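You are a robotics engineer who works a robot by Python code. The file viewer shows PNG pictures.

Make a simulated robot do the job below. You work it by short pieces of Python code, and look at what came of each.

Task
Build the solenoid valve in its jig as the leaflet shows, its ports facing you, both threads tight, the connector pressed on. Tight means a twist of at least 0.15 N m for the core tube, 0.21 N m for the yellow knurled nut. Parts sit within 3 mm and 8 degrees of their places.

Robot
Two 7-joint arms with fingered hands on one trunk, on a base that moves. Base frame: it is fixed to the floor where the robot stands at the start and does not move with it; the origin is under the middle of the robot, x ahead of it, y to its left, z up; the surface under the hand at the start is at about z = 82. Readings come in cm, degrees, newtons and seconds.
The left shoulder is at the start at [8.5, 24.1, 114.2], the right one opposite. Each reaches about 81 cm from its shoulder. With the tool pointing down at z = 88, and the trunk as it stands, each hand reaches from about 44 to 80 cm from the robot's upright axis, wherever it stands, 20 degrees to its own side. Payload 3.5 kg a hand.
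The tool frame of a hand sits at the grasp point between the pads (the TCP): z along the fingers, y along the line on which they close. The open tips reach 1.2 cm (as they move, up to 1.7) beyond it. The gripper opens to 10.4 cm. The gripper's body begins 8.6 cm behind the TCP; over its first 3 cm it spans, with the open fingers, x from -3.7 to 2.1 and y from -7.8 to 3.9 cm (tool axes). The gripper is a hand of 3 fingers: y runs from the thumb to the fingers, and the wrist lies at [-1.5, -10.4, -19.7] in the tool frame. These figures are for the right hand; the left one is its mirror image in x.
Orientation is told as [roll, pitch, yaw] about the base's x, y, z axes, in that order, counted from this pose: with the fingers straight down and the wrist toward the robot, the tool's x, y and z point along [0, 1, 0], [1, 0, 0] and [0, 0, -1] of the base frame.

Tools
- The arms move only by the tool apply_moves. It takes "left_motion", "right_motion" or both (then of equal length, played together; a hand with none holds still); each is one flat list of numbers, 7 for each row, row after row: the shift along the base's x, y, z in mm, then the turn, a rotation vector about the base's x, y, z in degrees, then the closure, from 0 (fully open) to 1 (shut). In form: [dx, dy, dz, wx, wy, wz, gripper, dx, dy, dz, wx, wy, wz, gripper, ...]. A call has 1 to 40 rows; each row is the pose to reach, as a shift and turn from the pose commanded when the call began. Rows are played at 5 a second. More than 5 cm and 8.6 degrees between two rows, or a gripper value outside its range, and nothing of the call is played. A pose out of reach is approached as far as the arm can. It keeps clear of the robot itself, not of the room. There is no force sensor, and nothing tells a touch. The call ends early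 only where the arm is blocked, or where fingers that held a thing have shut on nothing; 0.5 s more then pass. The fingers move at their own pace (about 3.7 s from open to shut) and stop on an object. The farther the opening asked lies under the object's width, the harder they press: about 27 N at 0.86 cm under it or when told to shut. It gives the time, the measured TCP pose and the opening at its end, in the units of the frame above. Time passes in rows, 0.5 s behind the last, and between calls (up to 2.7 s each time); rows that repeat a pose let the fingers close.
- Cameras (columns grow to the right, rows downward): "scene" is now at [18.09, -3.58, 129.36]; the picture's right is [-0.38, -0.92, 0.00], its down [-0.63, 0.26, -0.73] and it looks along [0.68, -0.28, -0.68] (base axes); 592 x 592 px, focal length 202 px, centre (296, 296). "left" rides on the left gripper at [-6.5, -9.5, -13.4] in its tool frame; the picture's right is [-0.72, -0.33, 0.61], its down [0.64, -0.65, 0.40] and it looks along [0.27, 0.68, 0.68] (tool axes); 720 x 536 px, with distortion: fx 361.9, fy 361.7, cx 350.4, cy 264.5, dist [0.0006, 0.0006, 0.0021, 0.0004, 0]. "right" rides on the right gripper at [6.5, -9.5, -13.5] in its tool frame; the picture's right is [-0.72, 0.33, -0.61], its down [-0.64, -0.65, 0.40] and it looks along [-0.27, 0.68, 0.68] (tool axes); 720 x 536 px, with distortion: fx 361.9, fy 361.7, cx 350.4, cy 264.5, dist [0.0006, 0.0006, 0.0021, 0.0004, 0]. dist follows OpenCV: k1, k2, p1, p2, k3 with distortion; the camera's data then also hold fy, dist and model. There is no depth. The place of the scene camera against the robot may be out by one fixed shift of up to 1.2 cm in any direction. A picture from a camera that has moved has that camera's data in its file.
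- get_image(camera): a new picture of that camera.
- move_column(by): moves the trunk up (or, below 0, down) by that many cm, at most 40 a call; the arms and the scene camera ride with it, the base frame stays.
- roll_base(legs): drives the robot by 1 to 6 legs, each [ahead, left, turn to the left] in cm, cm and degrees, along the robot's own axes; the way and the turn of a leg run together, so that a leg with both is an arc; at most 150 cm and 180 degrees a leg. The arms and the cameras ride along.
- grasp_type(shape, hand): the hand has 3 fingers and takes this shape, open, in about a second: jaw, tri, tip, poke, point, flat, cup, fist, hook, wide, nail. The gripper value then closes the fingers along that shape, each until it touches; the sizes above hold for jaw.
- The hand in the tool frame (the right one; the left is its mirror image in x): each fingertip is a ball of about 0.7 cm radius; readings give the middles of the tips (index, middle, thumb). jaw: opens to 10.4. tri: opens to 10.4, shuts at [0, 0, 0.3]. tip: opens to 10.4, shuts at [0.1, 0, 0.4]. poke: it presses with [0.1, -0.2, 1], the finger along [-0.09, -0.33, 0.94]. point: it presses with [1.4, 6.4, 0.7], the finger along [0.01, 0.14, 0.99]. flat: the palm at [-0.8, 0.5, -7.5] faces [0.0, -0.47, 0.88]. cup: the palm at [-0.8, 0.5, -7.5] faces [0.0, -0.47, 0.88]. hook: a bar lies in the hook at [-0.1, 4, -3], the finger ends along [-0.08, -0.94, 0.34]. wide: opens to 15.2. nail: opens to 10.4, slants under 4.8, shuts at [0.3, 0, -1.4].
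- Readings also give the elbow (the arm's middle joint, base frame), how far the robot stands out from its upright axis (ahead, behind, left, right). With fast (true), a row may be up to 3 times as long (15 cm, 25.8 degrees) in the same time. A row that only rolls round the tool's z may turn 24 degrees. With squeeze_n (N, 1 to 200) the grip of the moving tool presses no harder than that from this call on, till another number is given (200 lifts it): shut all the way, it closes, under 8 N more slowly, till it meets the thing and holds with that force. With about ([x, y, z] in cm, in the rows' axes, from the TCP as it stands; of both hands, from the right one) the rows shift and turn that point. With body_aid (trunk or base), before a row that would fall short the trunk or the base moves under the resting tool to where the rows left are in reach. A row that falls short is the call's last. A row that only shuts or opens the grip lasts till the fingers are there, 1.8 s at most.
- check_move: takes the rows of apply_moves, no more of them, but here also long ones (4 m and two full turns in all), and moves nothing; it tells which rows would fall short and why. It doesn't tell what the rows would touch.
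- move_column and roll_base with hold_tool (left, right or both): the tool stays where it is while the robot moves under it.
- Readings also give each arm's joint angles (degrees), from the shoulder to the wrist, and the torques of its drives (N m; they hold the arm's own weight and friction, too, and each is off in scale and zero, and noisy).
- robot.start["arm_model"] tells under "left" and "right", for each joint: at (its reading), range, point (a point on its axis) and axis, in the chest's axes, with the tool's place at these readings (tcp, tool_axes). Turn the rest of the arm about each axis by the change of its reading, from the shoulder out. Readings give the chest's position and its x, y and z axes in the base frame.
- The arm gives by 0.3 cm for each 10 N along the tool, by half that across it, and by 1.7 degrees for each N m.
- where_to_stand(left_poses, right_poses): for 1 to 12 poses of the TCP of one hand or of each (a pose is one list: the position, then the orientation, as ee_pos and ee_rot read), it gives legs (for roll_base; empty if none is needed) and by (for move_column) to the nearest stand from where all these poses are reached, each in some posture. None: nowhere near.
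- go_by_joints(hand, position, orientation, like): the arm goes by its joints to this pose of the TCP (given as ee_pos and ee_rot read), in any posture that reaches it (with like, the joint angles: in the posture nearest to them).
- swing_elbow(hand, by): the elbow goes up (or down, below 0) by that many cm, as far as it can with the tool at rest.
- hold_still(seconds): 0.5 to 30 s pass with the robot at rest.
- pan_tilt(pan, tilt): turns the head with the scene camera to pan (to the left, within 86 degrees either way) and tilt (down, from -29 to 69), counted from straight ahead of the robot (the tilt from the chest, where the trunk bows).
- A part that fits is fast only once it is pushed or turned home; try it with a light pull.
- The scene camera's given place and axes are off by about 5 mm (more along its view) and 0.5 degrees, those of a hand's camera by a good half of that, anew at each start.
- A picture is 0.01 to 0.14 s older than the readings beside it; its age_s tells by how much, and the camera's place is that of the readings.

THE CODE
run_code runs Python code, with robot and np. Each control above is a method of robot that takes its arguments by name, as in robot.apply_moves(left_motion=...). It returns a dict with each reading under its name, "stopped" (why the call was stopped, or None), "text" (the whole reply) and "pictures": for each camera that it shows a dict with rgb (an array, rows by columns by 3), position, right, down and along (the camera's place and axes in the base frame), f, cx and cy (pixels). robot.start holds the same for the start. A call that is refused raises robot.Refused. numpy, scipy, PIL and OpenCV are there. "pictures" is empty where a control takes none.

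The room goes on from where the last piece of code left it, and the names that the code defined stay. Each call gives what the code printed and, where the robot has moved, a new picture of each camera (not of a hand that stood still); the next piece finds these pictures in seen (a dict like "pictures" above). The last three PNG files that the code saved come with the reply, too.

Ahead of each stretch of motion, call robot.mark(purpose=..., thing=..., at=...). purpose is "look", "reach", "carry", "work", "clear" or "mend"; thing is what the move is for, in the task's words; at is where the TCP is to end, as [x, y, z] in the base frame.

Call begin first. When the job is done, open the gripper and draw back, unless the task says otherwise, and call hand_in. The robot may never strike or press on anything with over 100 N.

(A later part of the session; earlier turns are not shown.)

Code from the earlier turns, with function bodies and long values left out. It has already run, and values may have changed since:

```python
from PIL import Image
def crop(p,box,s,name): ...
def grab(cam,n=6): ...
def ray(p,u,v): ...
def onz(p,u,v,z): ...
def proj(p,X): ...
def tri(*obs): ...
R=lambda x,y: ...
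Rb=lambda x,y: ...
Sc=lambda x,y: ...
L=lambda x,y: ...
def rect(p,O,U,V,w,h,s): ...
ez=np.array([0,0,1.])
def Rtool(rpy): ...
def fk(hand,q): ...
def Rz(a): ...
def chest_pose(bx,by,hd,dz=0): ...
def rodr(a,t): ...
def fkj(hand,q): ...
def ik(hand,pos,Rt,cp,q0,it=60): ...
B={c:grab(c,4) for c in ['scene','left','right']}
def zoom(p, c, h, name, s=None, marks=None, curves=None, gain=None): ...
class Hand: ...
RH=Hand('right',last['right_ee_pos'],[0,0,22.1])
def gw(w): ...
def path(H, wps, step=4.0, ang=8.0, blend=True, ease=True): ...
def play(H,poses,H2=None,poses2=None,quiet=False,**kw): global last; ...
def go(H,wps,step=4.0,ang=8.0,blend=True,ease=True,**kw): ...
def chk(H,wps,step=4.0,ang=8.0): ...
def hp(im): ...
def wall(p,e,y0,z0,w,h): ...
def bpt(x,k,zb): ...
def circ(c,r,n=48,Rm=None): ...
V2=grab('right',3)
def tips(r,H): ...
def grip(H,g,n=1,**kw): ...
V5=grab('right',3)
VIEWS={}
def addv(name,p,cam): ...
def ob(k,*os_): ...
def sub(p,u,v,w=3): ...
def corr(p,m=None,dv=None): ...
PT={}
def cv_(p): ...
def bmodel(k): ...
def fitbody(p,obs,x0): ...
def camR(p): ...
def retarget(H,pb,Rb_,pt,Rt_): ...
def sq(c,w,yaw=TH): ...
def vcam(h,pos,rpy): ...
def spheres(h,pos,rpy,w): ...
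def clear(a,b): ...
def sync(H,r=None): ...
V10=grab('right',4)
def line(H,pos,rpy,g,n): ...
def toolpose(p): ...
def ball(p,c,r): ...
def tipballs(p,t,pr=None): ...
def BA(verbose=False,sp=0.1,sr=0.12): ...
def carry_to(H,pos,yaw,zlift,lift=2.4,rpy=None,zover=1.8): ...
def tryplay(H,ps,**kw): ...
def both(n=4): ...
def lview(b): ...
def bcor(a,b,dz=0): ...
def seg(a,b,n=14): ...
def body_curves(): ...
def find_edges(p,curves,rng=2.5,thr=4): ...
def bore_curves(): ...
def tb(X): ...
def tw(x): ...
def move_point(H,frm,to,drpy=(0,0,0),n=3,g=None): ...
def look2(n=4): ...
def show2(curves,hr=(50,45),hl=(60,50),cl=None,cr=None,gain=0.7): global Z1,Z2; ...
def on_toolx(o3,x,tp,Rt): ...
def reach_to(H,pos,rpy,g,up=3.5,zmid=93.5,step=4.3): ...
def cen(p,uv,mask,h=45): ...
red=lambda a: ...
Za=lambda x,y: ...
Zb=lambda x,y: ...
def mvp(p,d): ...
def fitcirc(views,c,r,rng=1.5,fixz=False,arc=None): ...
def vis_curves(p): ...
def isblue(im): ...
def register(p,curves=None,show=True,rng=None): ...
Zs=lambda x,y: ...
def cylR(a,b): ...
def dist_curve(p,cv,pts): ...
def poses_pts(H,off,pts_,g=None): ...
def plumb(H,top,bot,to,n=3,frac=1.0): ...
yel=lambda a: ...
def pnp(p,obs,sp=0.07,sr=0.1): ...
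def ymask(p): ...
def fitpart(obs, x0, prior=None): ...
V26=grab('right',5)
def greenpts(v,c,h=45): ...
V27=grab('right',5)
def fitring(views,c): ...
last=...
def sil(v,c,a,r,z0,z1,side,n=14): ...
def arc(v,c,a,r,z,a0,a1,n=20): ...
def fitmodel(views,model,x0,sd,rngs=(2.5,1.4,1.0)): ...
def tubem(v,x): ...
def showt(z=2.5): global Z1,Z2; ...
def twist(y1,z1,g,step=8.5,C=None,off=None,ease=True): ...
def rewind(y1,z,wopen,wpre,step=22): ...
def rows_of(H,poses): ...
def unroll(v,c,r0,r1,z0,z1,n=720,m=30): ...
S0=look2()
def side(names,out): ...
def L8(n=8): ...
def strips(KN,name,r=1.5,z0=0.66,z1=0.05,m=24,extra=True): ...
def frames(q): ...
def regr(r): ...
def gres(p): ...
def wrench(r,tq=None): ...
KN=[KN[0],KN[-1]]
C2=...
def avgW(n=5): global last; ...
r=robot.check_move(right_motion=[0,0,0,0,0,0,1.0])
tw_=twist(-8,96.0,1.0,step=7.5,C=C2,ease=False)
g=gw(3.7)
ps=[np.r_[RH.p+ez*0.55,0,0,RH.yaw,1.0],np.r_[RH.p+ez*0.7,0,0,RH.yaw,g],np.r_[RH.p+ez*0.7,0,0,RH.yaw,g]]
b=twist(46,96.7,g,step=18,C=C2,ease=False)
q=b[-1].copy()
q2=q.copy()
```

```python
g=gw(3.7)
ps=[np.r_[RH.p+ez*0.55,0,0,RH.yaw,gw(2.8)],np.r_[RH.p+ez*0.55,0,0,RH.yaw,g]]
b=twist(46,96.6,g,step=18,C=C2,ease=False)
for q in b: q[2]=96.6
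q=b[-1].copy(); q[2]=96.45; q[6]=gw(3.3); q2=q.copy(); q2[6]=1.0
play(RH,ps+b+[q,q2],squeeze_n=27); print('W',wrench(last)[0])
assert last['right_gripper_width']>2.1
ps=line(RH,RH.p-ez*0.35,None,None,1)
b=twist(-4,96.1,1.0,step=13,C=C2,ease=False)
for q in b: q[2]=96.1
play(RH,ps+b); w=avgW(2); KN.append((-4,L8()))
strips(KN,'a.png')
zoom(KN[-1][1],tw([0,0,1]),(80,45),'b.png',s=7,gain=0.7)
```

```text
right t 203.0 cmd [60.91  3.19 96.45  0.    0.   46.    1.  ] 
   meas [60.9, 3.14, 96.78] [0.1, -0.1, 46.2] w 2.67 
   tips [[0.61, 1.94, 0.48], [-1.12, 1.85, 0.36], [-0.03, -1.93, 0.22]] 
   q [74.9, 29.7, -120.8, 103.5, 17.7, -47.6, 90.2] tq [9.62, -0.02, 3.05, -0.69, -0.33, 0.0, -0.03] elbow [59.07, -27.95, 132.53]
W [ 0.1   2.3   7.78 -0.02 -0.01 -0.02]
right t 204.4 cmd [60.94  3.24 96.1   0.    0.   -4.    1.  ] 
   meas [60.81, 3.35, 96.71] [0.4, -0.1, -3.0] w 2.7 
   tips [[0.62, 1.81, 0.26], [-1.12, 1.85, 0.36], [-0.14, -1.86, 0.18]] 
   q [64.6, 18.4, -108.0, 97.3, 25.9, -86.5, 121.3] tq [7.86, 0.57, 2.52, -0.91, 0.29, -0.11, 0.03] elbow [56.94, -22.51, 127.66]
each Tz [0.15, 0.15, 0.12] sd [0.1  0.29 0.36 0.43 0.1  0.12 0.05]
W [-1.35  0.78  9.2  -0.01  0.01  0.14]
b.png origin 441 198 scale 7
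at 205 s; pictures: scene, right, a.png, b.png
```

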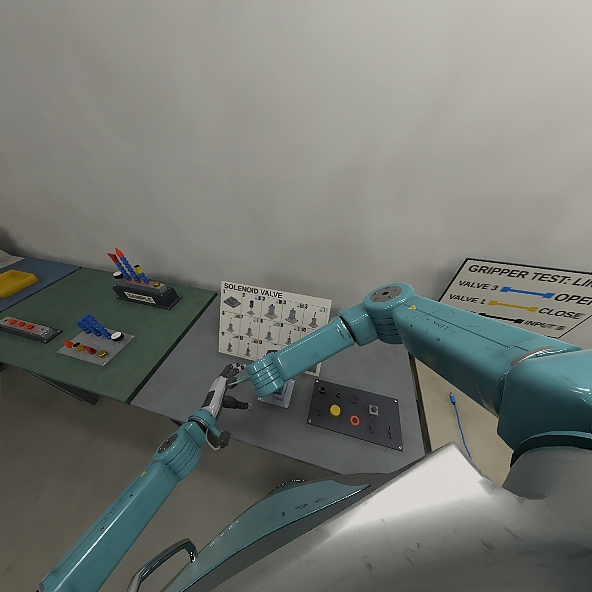

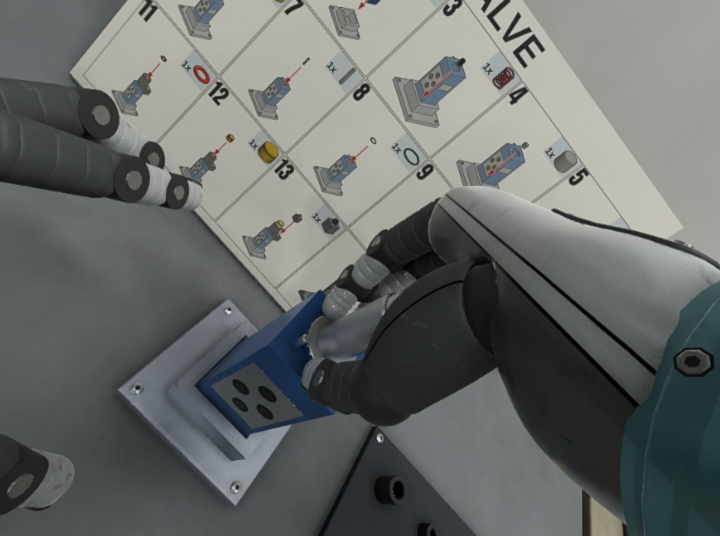

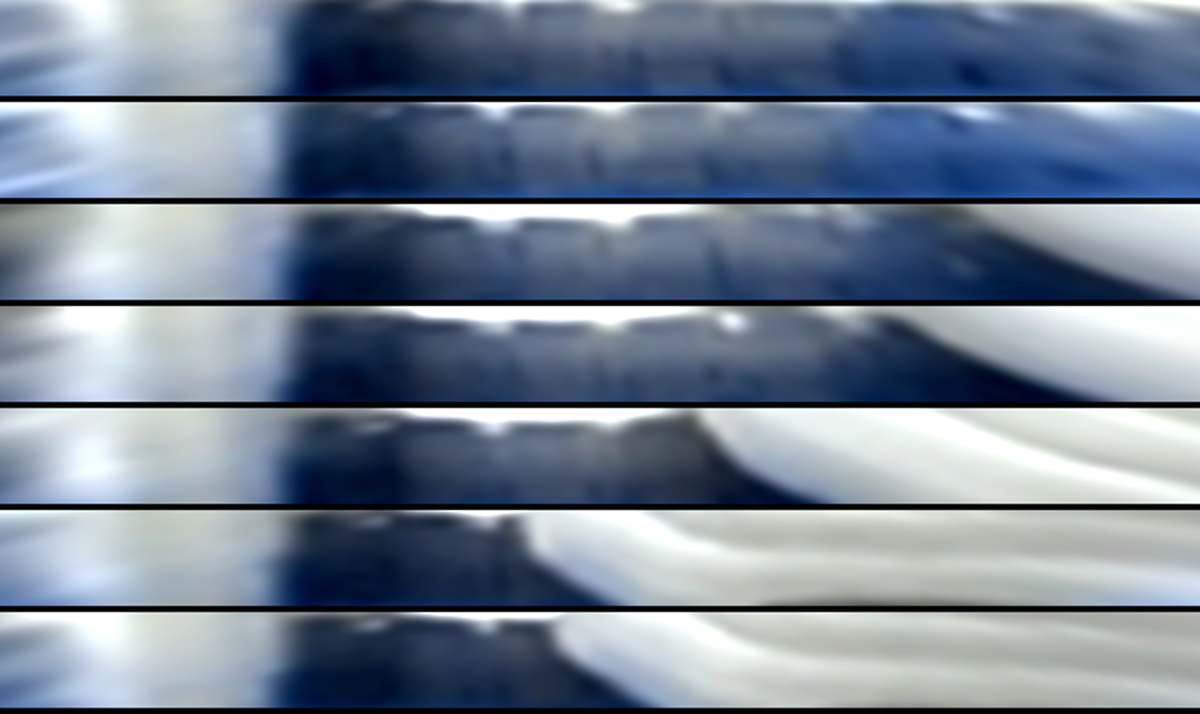

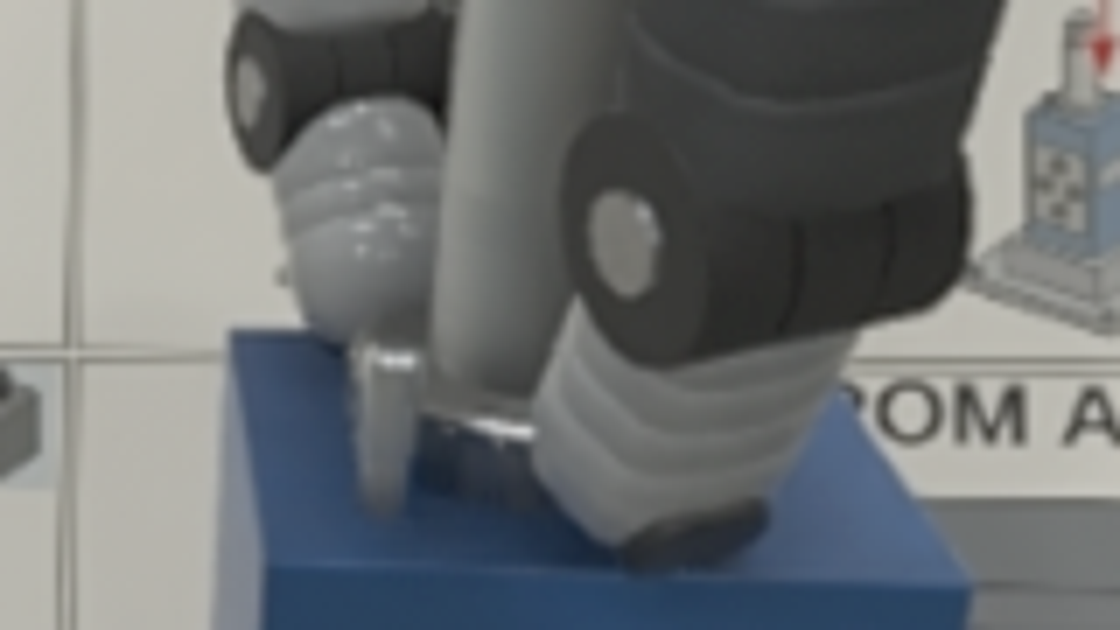

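```python
GO=np.array([-0.12,0.06,0]); C3=np.array([60.99,3.2,0]); g=gw(3.1)
ps=[np.r_[RH.p[:2],96.7,0,0,RH.yaw,g],np.r_[RH.p[:2],97.25,0,0,RH.yaw,g]]
b=twist(46,97.25,g,step=17,C=C3,ease=False)
for q in b: q[2]=97.25; q[6]=gw(2.6)
play(RH,ps+b); print('W free',wrench(last)[0])
vr,vl=look2(); tp,Rt=toolpose(vr); at=(tw([0,0,0.66])-tp)@Rt; print('axis in tool',at); KN=KN[:3]+[('free',L8())]
t=RH.p+Rt@np.r_[(at-GO)[:2],0]; t[2]=RH.p[2]
play(RH,[np.r_[t,0,0,46,gw(2.2)],np.r_[t,0,0,46,1.0]],squeeze_n=18); print('W',wrench(last)[0])
C3=RH.p+RH.R@GO; print(C3)
assert 1.0<last['right_gripper_width']<1.8
ps=line(RH,RH.p-ez*0.95,None,None,2)
b=twist(14,96.3,1.0,step=8,C=C3,ease=False)
for q in b: q[2]=96.3
play(RH,ps+b); w=avgW(2); KN.append((14,L8()))
strips(KN,'a.png')
zoom(KN[-1][1],tw([0,0,1]),(80,45),'b.png',s=7,gain=0.7)
```

```text
right t 206.8 cmd [60.86  3.23 97.25  0.    0.   46.    0.75] 
   meas [60.9, 3.1, 97.33] [0.1, -0.1, 45.8] w 2.83 
   tips [[0.61, 2.0, 0.29], [-1.1, 2.0, 0.42], [-0.02, -2.03, 0.2]] 
   q [75.7, 30.0, -120.8, 104.5, 18.2, -48.5, 90.5] tq [12.41, 0.58, 4.49, 0.73, -0.38, 0.13, -0.04] elbow [59.23, -27.87, 132.81]
W free [-0.61 -2.15 -2.16 -0.    0.03 -0.07]
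reg right 47 [ 0.01  0.15 -0.11  0.07  0.03  0.01] med px 0.19
reg left 36 [ 0.    0.01  0.07 -0.03 -0.01  0.01] med px 0.1
axis in tool [-0.05  0.04  1.25]
right t 208.5 cmd [60.8   3.26 97.25  0.    0.   46.    1.  ] 
   meas [60.71, 3.12, 97.44] [0.1, -0.1, 45.8] w 1.13 
   tips [[0.71, 1.2, 0.38], [-1.02, 1.12, 0.38], [0.04, -1.23, 0.3]] 
   q [75.6, 29.9, -120.7, 104.7, 18.2, -48.8, 90.5] tq [11.8, 0.28, 4.46, 0.46, -0.31, 0.26, 0.0] elbow [59.23, -27.87, 132.81]
W [ 0.09 -0.93 -0.05  0.01  0.03 -0.04]
[60.93  3.22 97.25]
right t 210.1 cmd [60.84  3.32 96.3   0.    0.   14.    1.  ] 
   meas [60.91, 3.63, 97.21] [0.2, -0.6, 14.5] w 1.12 
   tips [[0.69, 0.75, 0.19], [-1.07, 1.12, 0.29], [-0.67, -1.41, 0.2]] 
   q [67.6, 23.2, -111.6, 102.3, 21.1, -75.8, 110.3] tq [4.88, 1.38, 0.09, -1.5, 1.18, 0.03, 0.0] elbow [57.91, -24.8, 128.98]
each Tz [0.2, 0.13, 0.15] sd [0.22 0.06 0.16 0.26 0.01 0.   0.02]
W [-1.16  0.06 16.65  0.01 -0.    0.16]
b.png origin 441 199 scale 7
at 211 s; pictures: scene, right, a.png, b.png
```

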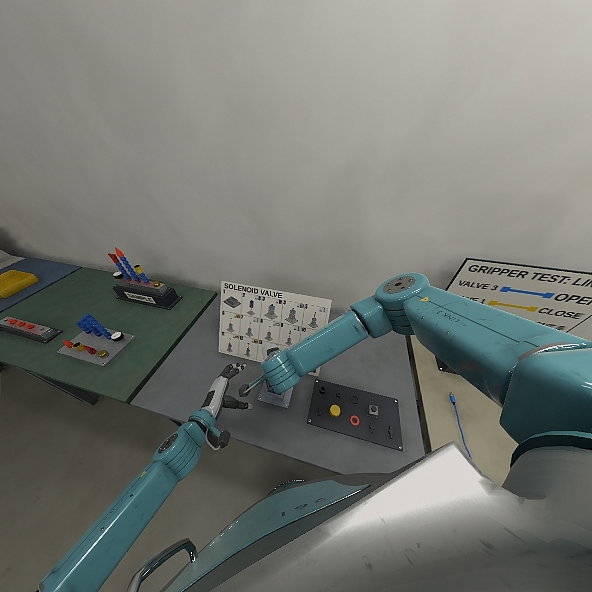

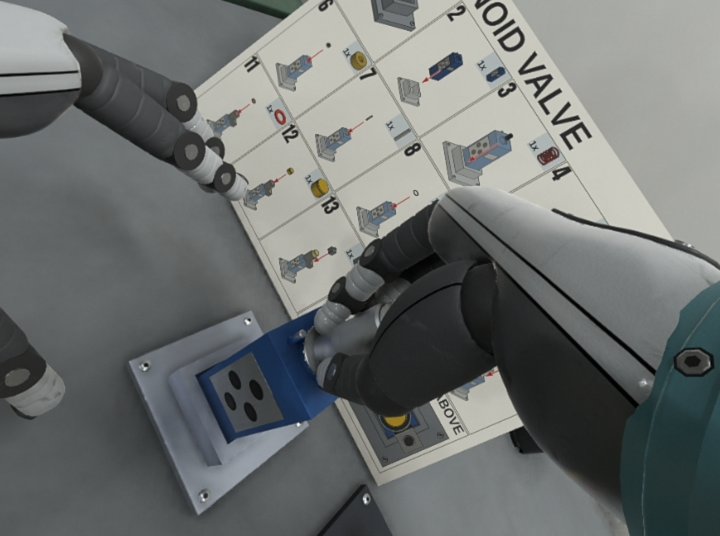

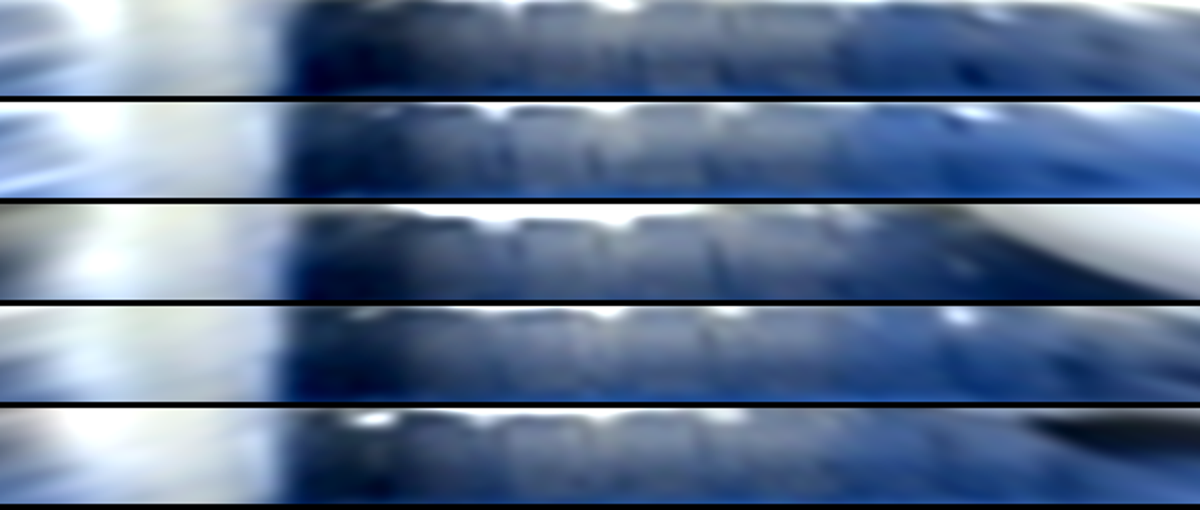

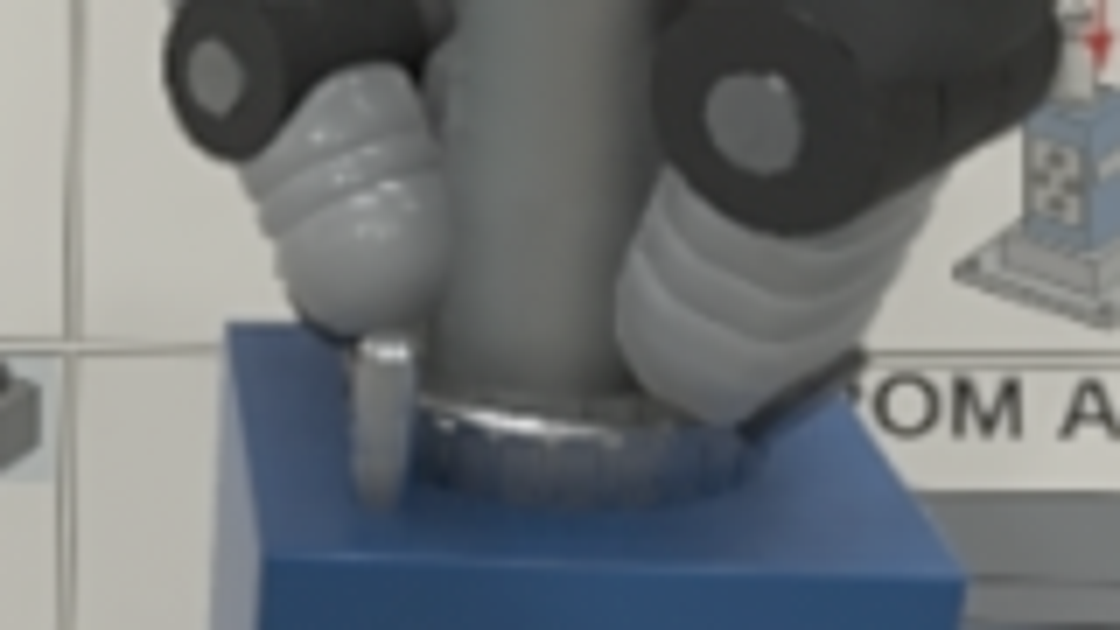

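```python
b=twist(-2,96.2,1.0,step=8,C=C3,ease=False)
play(RH,b); w=avgW(2); print(last['right_fingertips']); KN.append((-2,L8()))
strips(KN,'a.png')
zoom(KN[-1][1],tw([0,0,1]),(80,45),'b.png',s=7,gain=0.7)
```

```text
right t 211.8 cmd [60.87  3.34 96.2   0.    0.   -2.    1.  ] 
   meas [60.95, 3.69, 97.15] [0.3, -0.8, -1.5] w 1.13 
   tips [[0.63, 0.66, 0.16], [-1.05, 1.42, 0.21], [-0.93, -1.43, 0.23]] 
   q [65.0, 18.6, -107.7, 98.1, 25.1, -86.9, 119.8] tq [3.73, 1.24, -0.32, -1.17, 1.53, 0.01, -0.03] elbow [57.16, -22.66, 127.85]
each Tz [0.24, 0.19, 0.18] sd [0.24 0.16 0.19 0.18 0.11 0.03 0.03]
W [-2.79 -1.04 17.55  0.   -0.01  0.2 ]
[[0.7, 0.5, 0.2], [-1.05, 1.42, 0.21], [-0.82, -1.42, 0.16]]
b.png origin 441 199 scale 7
at 213 s; pictures: scene, right, a.png, b.png
```

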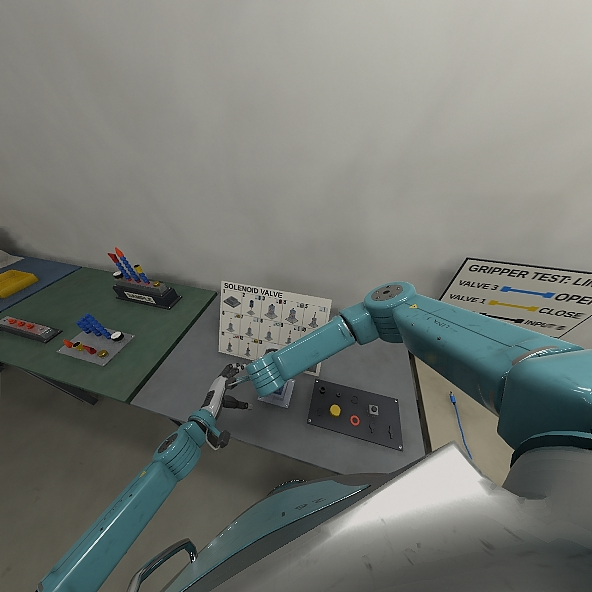

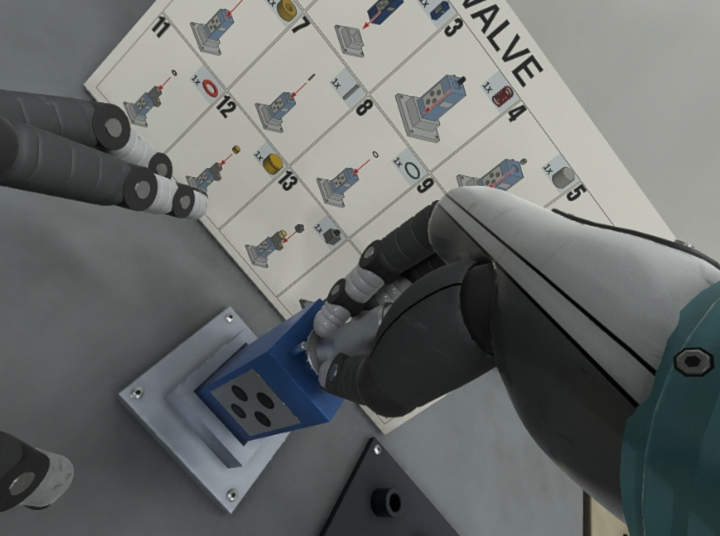

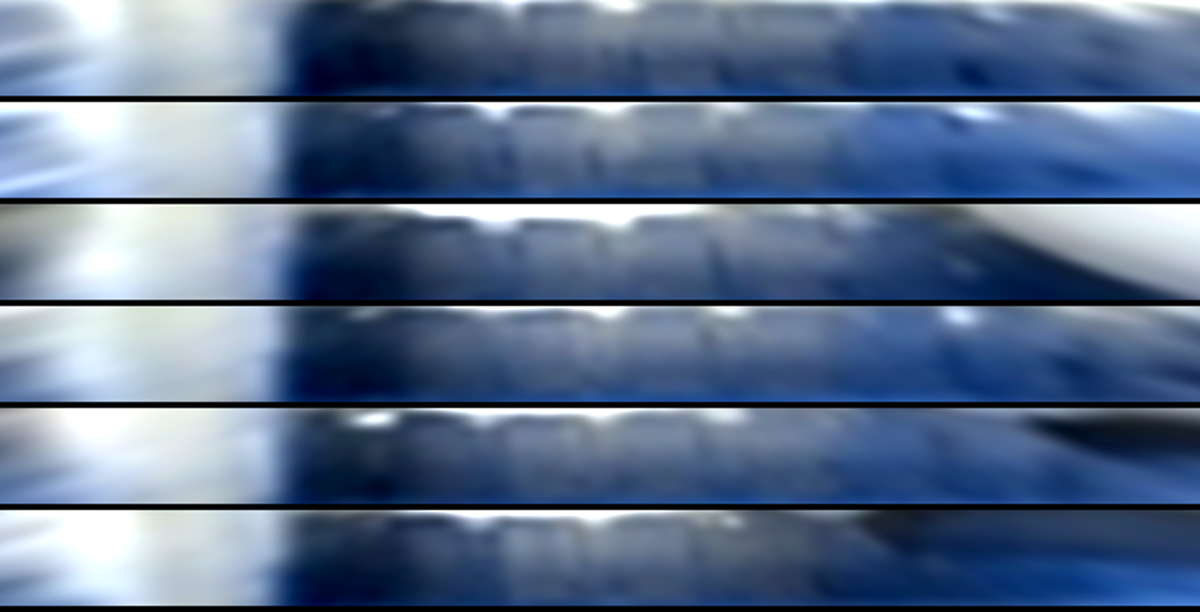

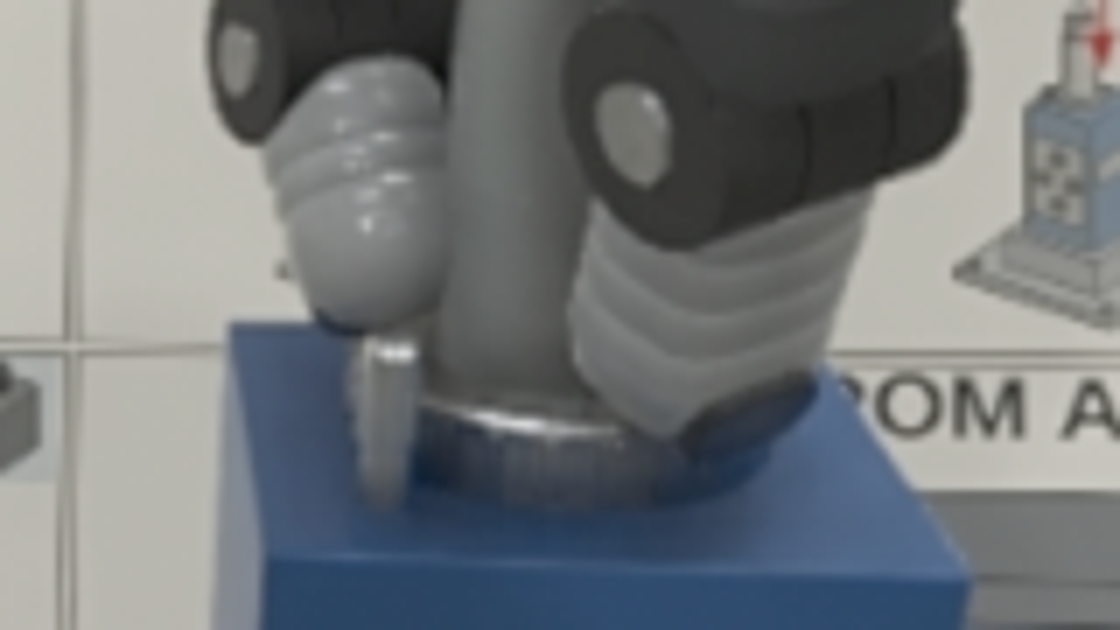

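```python
CT=np.array(PT['coil top']); print(CT,[k for k in PT if 'coil' in k or 'tab' in k])
sc=grab('scene',8); sc['cam']='scene'
vs=[('V2',V2),('V5',V5),('B',B['right']),('V26',V26),('V27',V27),('sc',sc)]+[(k,v) for k,v in VIEWS.items() if k not in('V2','V5','V26','V27')]
ims=[];names=[]
for k,v in vs:
    if 'cam' not in v: v['cam']='right'
    v=cv_(v); d=(CT-v['position'])@v['along']; uv=proj(v,CT-ez*2)[0]
    if d>3 and 0<uv[0]<v['rgb'].shape[1] and 0<uv[1]<v['rgb'].shape[0]:
        h=int(max(14,7*v['f']/d)); zoom(v,uv,h,'/tmp/t.jpg',s=4,gain=0.55); ims.append(Image.open('/tmp/t.jpg').resize((400,400),Image.BICUBIC)); names.append((k,round(d)))
W=Image.new('RGB',(2000,400*((len(ims)+4)//5)))
for i,im in enumerate(ims): W.paste(im,(400*(i%5),400*(i//5)))
W.save('a.png'); print(names)
print(last['chest position'],last['trunk travel left (down, up)'])
for y in (10,30,50,70): print(y,robot.where_to_stand(right_poses=[[86.9,-29.1,85.8,0,0,y]])['text'])
```

```text
[ 86.87 -29.09  86.75] ['coil top']
/tmp/t.jpg origin -8 293 scale 4
/tmp/t.jpg origin 222 376 scale 4
/tmp/t.jpg origin 243 336 scale 4
/tmp/t.jpg origin 449 124 scale 4
/tmp/t.jpg origin 440 128 scale 4
/tmp/t.jpg origin 338 313 scale 4
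/tmp/t.jpg origin 274 238 scale 4
/tmp/t.jpg origin 361 271 scale 4
/tmp/t.jpg origin 540 -25 scale 4
/tmp/t.jpg origin 255 132 scale 4
/tmp/t.jpg origin 243 336 scale 4
/tmp/t.jpg origin 360 271 scale 4
/tmp/t.jpg origin 411 249 scale 4
/tmp/t.jpg origin 415 243 scale 4
/tmp/t.jpg origin 431 239 scale 4
/tmp/t.jpg origin 396 252 scale 4
/tmp/t.jpg origin 274 -4 scale 4
/tmp/t.jpg origin 620 180 scale 4
/tmp/t.jpg origin 289 -45 scale 4
/tmp/t.jpg origin 470 244 scale 4
[('V2', 16), ('V5', 35), ('B', 47), ('V26', 40), ('V27', 40), ('sc', 89), ('Ascene', 82), ('Bscene', 65), ('Aleft', 52), ('Aright', 65), ('Bright', 47), ('V1s', 65), ('V6', 57), ('V7', 55), ('V8', 54), ('V9', 58), ('V10', 40), ('L1', 46), ('V11', 37), ('V23', 38)]
[19.56, -4.21, 141.55] [-51.0, 24.4]
10 legs: []
by: -20.0
30 legs: []
by: -30.0
50 legs: [[7.5, 0.0, 0.0]]
by: -20.0
70 legs: [[7.5, -7.5, 0.0]]
by: -20.0
at 213 s; pictures: scene, a.png
```

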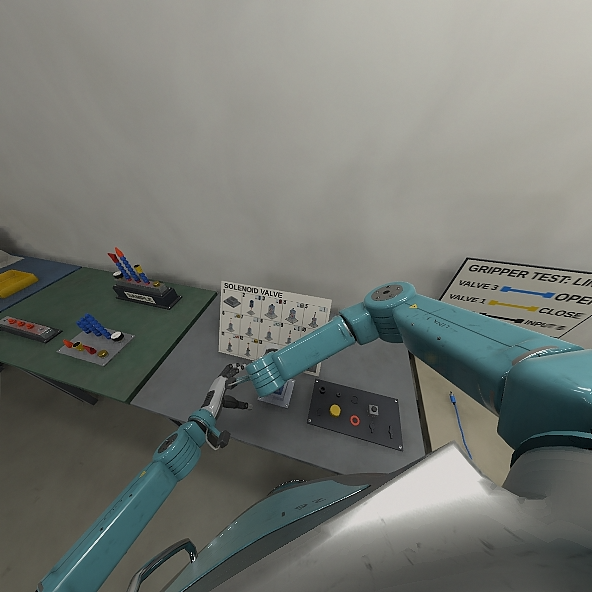

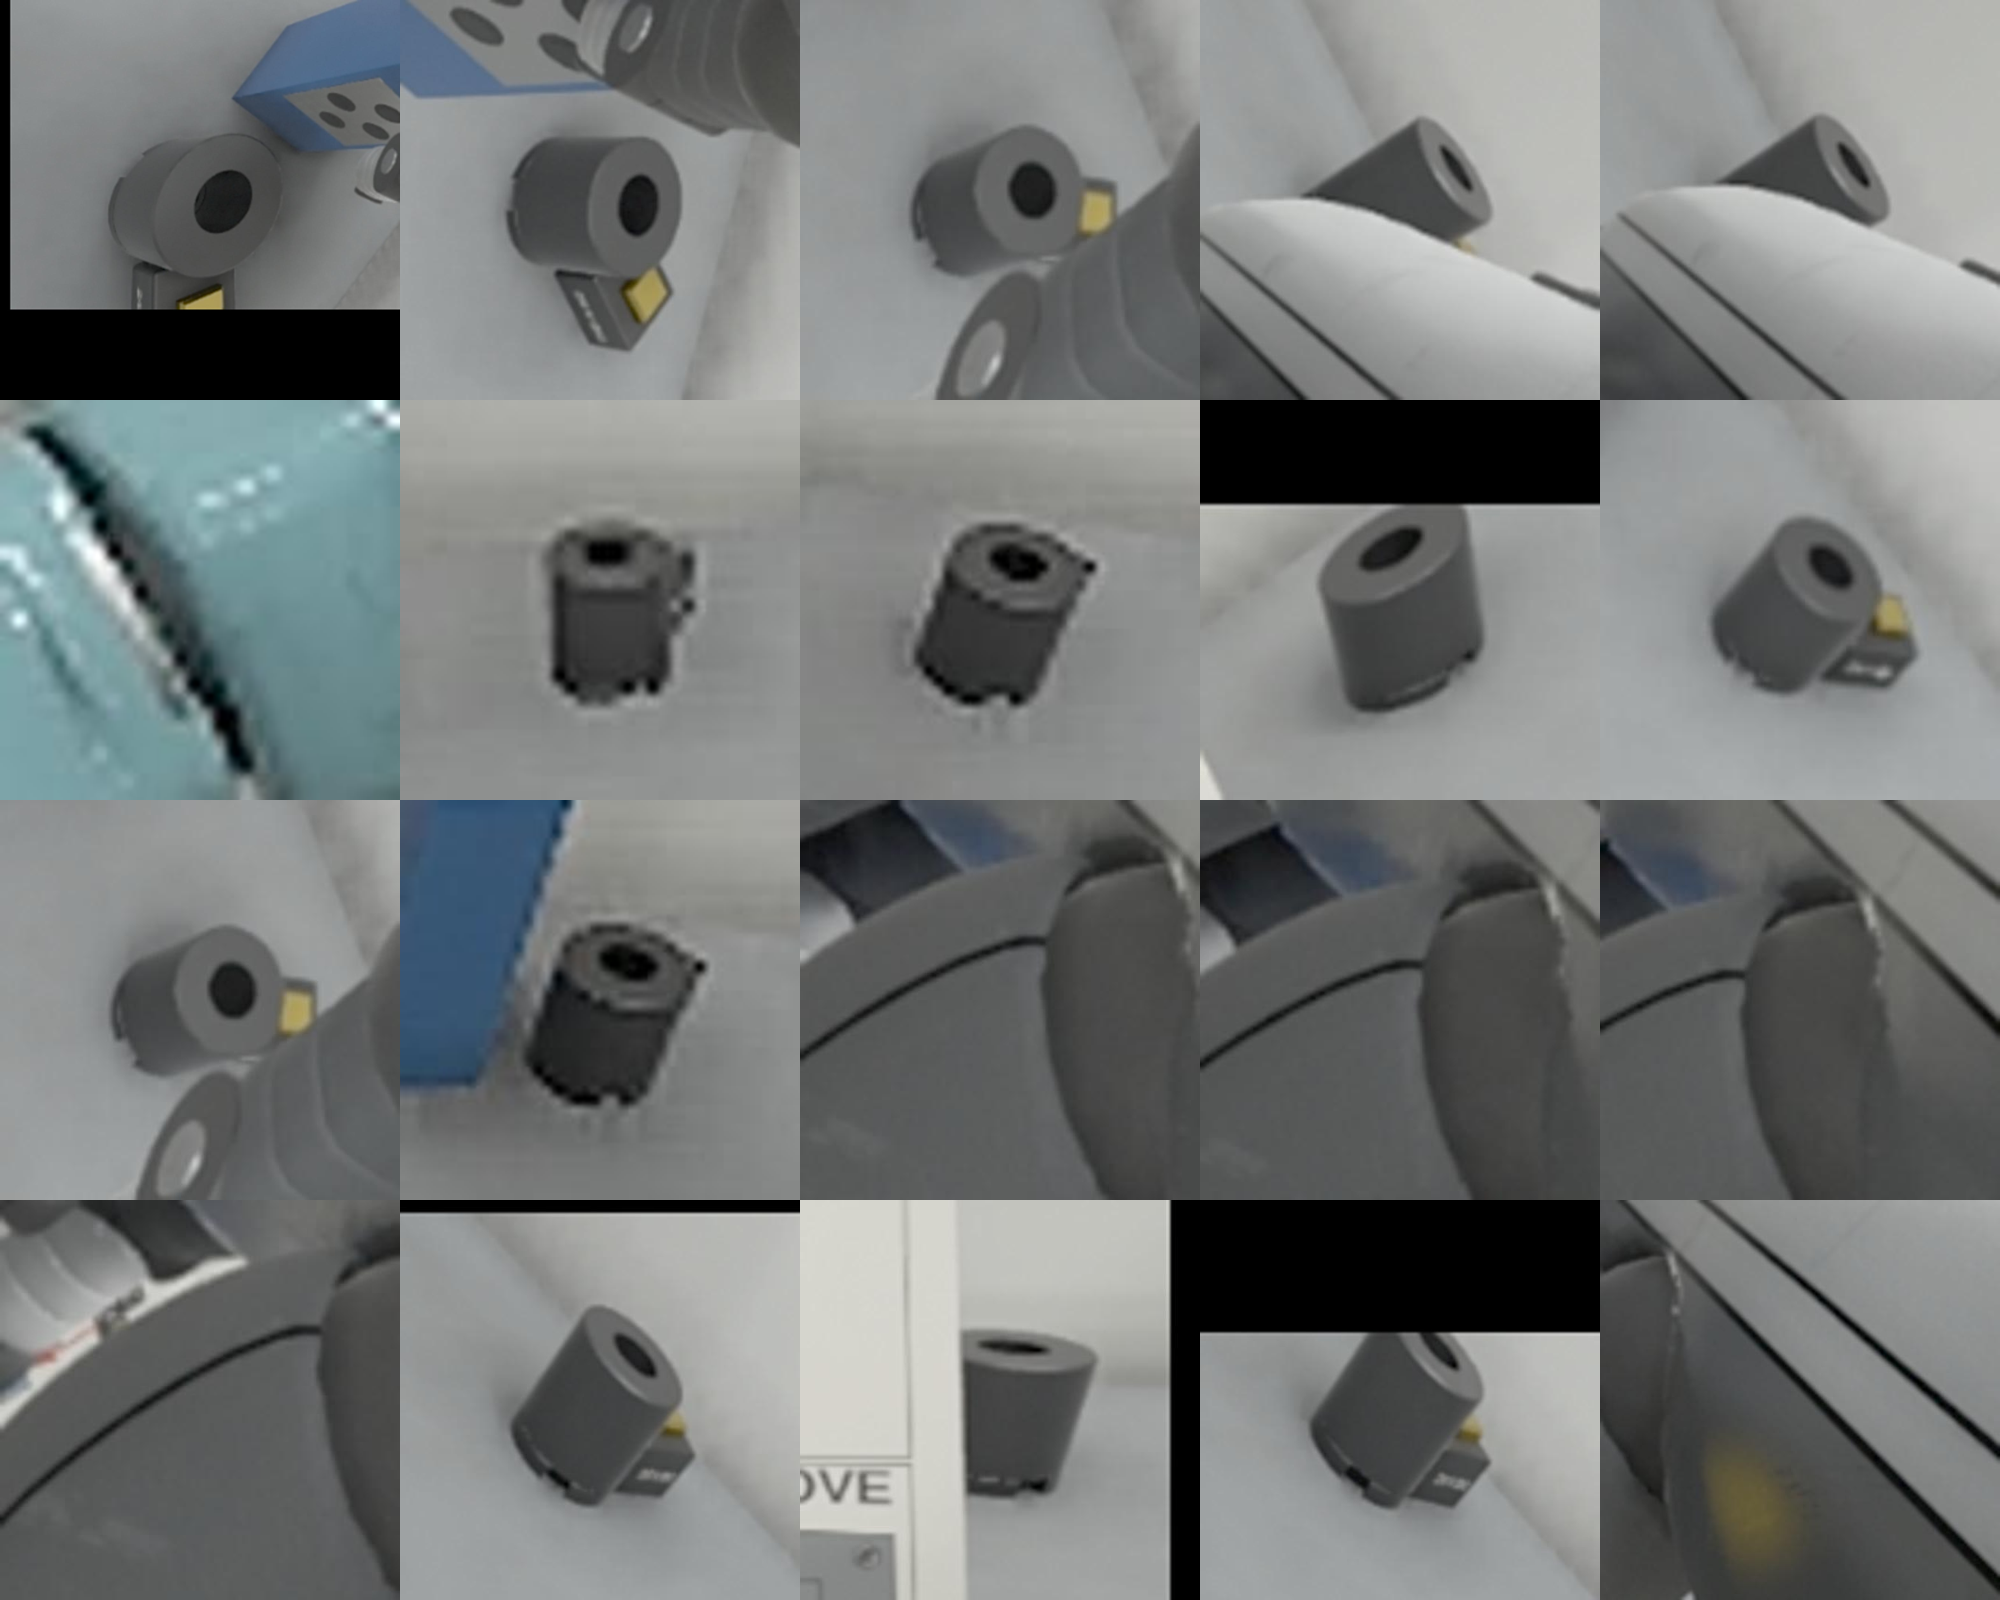

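```python
vs=[cv_(V2),cv_(V5),cv_(B['right']),cv_(V10),cv_(V26)]
print(fitcirc(vs,CT,0.98,rng=2.5)); print(fitcirc(vs,CT,2.3,rng=2.5))
ZA=zoom(vs[1],CT-ez*2+np.array([1,-1,0]),(50,55),'a.png',s=10,gain=0.55)
ZB=zoom(vs[3],CT-ez*2+np.array([1,-1,0]),(45,45),'b.png',s=12,gain=0.55)
ZC=zoom(vs[0],(75,460),(75,76),'c.png',s=7,gain=0.55)
ZC=zoom(vs[0],(150,465),(100,71),'c.png',s=7,gain=0.55)
```

```text
(array([ 86.84, -29.06,  86.79,   0.97]), np.float64(0.22))
(array([ 86.82, -29.09,  86.74,   2.18]), np.float64(0.23))
a.png origin 250 407 scale 10
b.png origin 300 16 scale 12
c.png origin 0 384 scale 7
c.png origin 50 394 scale 7
at 213 s; pictures: a.png, b.png, c.png
```

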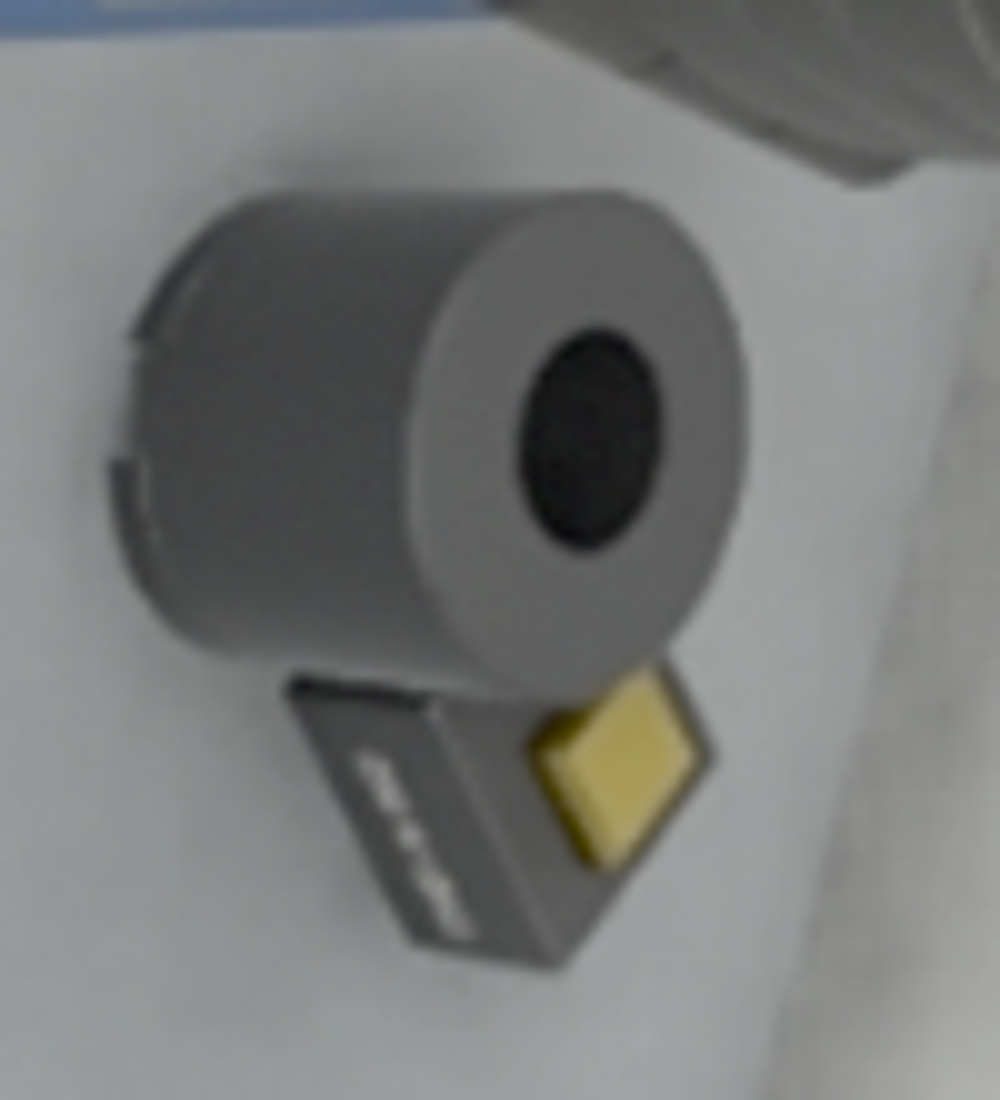

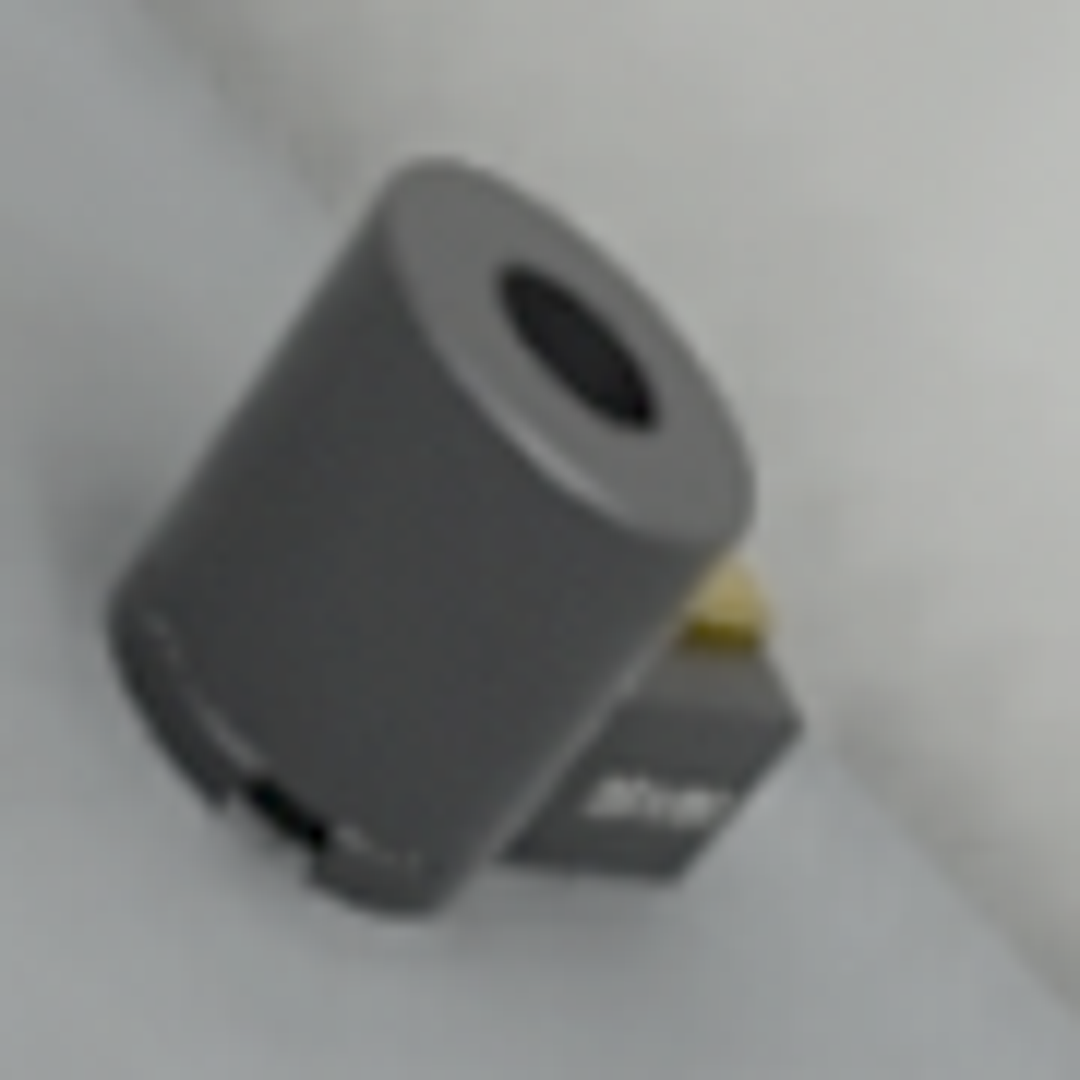

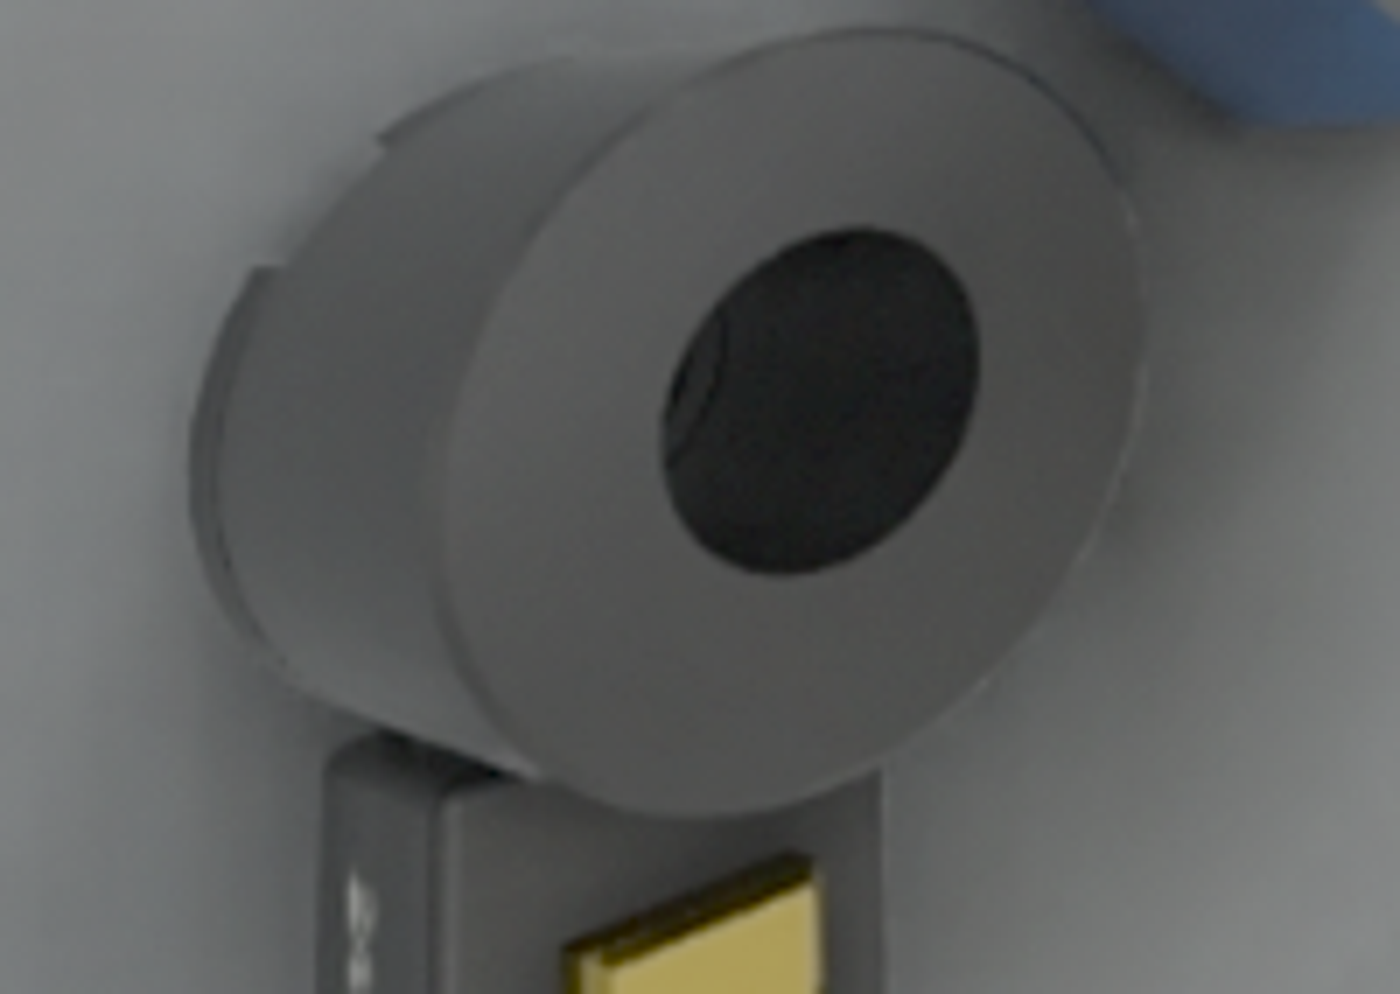

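```python
CT=np.array([86.83,-29.07,86.77])
pts={'outer top':tri(ZA(560,968),ZB(803,722)),'outer bot':tri(ZA(415,942),ZB(678,882)),'notchL':tri(ZA(130,338),ZB(218,810),ZC(378,140)),'notchR':tri(ZA(110,458),ZB(303,880),ZC(253,268)),'brass o':tri(ZA(612,868),ZB(772,622))}
for k,(X,e) in pts.items(): d=X-CT; print(k,X,e,'r',np.hypot(*d[:2]).round(2),'ang',np.degrees(np.arctan2(d[1],d[0])).round(1))
zt=pts['outer top'][0][2]; zb=pts['brass o'][0][2]
for q in [(432,708),(560,968),(716,755)]: print('tab',(onz(*ZA(*q),zt)-CT).round(2))
for q in [(552,758),(612,868),(698,760),(648,668)]: print('brass',(onz(*ZA(*q),zb)-CT).round(2))
Rc=np.array(last['chest axes']).T; c0=np.array(last['chest position'])
for dz in (0,-10,-15,-20,-25):
    out=[]
    for rpy in ([0,0,0],[0,0,15],[0,0,30],[0,0,45],[0,-15,0],[0,-15,15],[0,-15,30]):
        q,e,m,P=ik('right',[86.85,-29.0,86.0],Rtool(rpy),(c0+[0,0,dz],Rc),[60,20,-90,50,20,-30,90]); out.append((round(e,1),int(q[3])))
    print(dz,out)
```

```text
outer top [ 89.76 -33.48  84.31] [0.0, 0.0] r 5.29 ang -56.4
outer bot [ 89.74 -33.52  82.13] [0.02, 0.02] r 5.32 ang -56.8
notchL [ 84.69 -28.64  82.13] [0.03, 0.01, 0.03] r 2.18 ang 168.6
notchR [ 84.73 -29.67  82.12] [0.06, 0.03, 0.04] r 2.18 ang -164.1
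brass o [ 89.73 -32.59  84.89] [0.0, 0.0] r 4.56 ang -50.5
tab [ 0.75 -2.38 -2.46]
tab [ 2.93 -4.41 -2.46]
tab [ 4.69 -2.49 -2.46]
brass [ 1.89 -2.67 -1.88]
brass [ 2.89 -3.53 -1.88]
brass [ 3.88 -2.54 -1.88]
brass [ 3.   -1.81 -1.88]
0 [(np.float64(0.1), 11), (np.float64(2.5), 6), (np.float64(2.2), 9), (np.float64(4.2), 7), (np.float64(0.0), 34), (np.float64(0.0), 19), (np.float64(2.3), 2)]
-10 [(np.float64(0.0), 60), (np.float64(0.0), 56), (np.float64(0.0), 47), (np.float64(0.0), 29), (np.float64(0.0), 70), (np.float64(0.0), 65), (np.float64(0.0), 54)]
-15 [(np.float64(0.0), 70), (np.float64(0.0), 66), (np.float64(0.0), 59), (np.float64(0.0), 47), (np.float64(0.0), 80), (np.float64(0.0), 75), (np.float64(0.0), 66)]
-20 [(np.float64(0.0), 77), (np.float64(0.0), 73), (np.float64(0.0), 66), (np.float64(0.0), 56), (np.float64(0.0), 88), (np.float64(0.0), 83), (np.float64(0.0), 75)]
-25 [(np.float64(0.0), 82), (np.float64(0.0), 78), (np.float64(0.0), 72), (np.float64(0.0), 62), (np.float64(0.0), 93), (np.float64(0.0), 89), (np.float64(0.0), 81)]
at 213 s; pictures: none, as the robot has not moved
```

```python
robot.mark(purpose='clear',thing='core tube',at=[60.9,3.3,104.8])
g=gw(3.6)
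play(RH,[np.r_[RH.p[:2],97.3,0,0,RH.yaw+6,gw(2.2)],np.r_[RH.p[:2],97.3,0,0,RH.yaw+6,g]],quiet=True); print('W',wrench(last)[0])
GO=np.array([-0.12,0.03,0]); e1=np.array([0,0,40.]); tgt=CT-Rtool(e1)@GO; tgt[2]=102.5; g=gw(6.2)
ps=path(RH,[(np.r_[RH.p[:2],105.3],8,g),(np.array([62.0,-1,106]),12,g),(np.array([67.,-18,105]),28,g),(np.array([77.,-27,103.5]),36,g),(tgt,e1,g)],step=4.2)
for q in ps: print(q.round(1))
r=robot.check_move(right_motion=rows_of(RH,ps)); print(r['text'])
```

```text
W [ 0.16  0.14 -0.   -0.01  0.01  0.04]
[60.9  3.3 99.5  0.   0.   5.1  0.6]
[ 60.9   3.2 103.3   0.    0.    7.1   0.5]
[ 61.4   1.3 105.5   0.    0.    9.8   0.4]
[ 62.4  -2.3 105.9   0.    0.   13.3   0.4]
[ 63.5  -6.1 105.7   0.    0.   16.8   0.4]
[ 64.6  -9.9 105.5   0.    0.   20.3   0.4]
[ 65.7 -13.6 105.3   0.    0.   23.9   0.4]
[ 67.1 -17.2 105.    0.    0.   27.3   0.4]
[ 69.4 -20.2 104.6   0.    0.   29.9   0.4]
[ 72.3 -22.8 104.2   0.    0.   32.3   0.4]
[ 75.3 -25.4 103.8   0.    0.   34.6   0.4]
[ 78.6 -27.2 103.3   0.    0.   36.6   0.4]
[ 82.3 -28.1 103.    0.    0.   38.2   0.4]
[ 85.4 -28.7 102.6   0.    0.   39.4   0.4]
[ 86.7 -29.  102.5   0.    0.   40.    0.4]
every row is in reach
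right fingertips at the last pose, as now bent (base frame): [[88.2, -27.0, 102.2], [89.3, -28.3, 102.2], [84.8, -30.8, 102.3]]
at 214 s; pictures: scene, right
```

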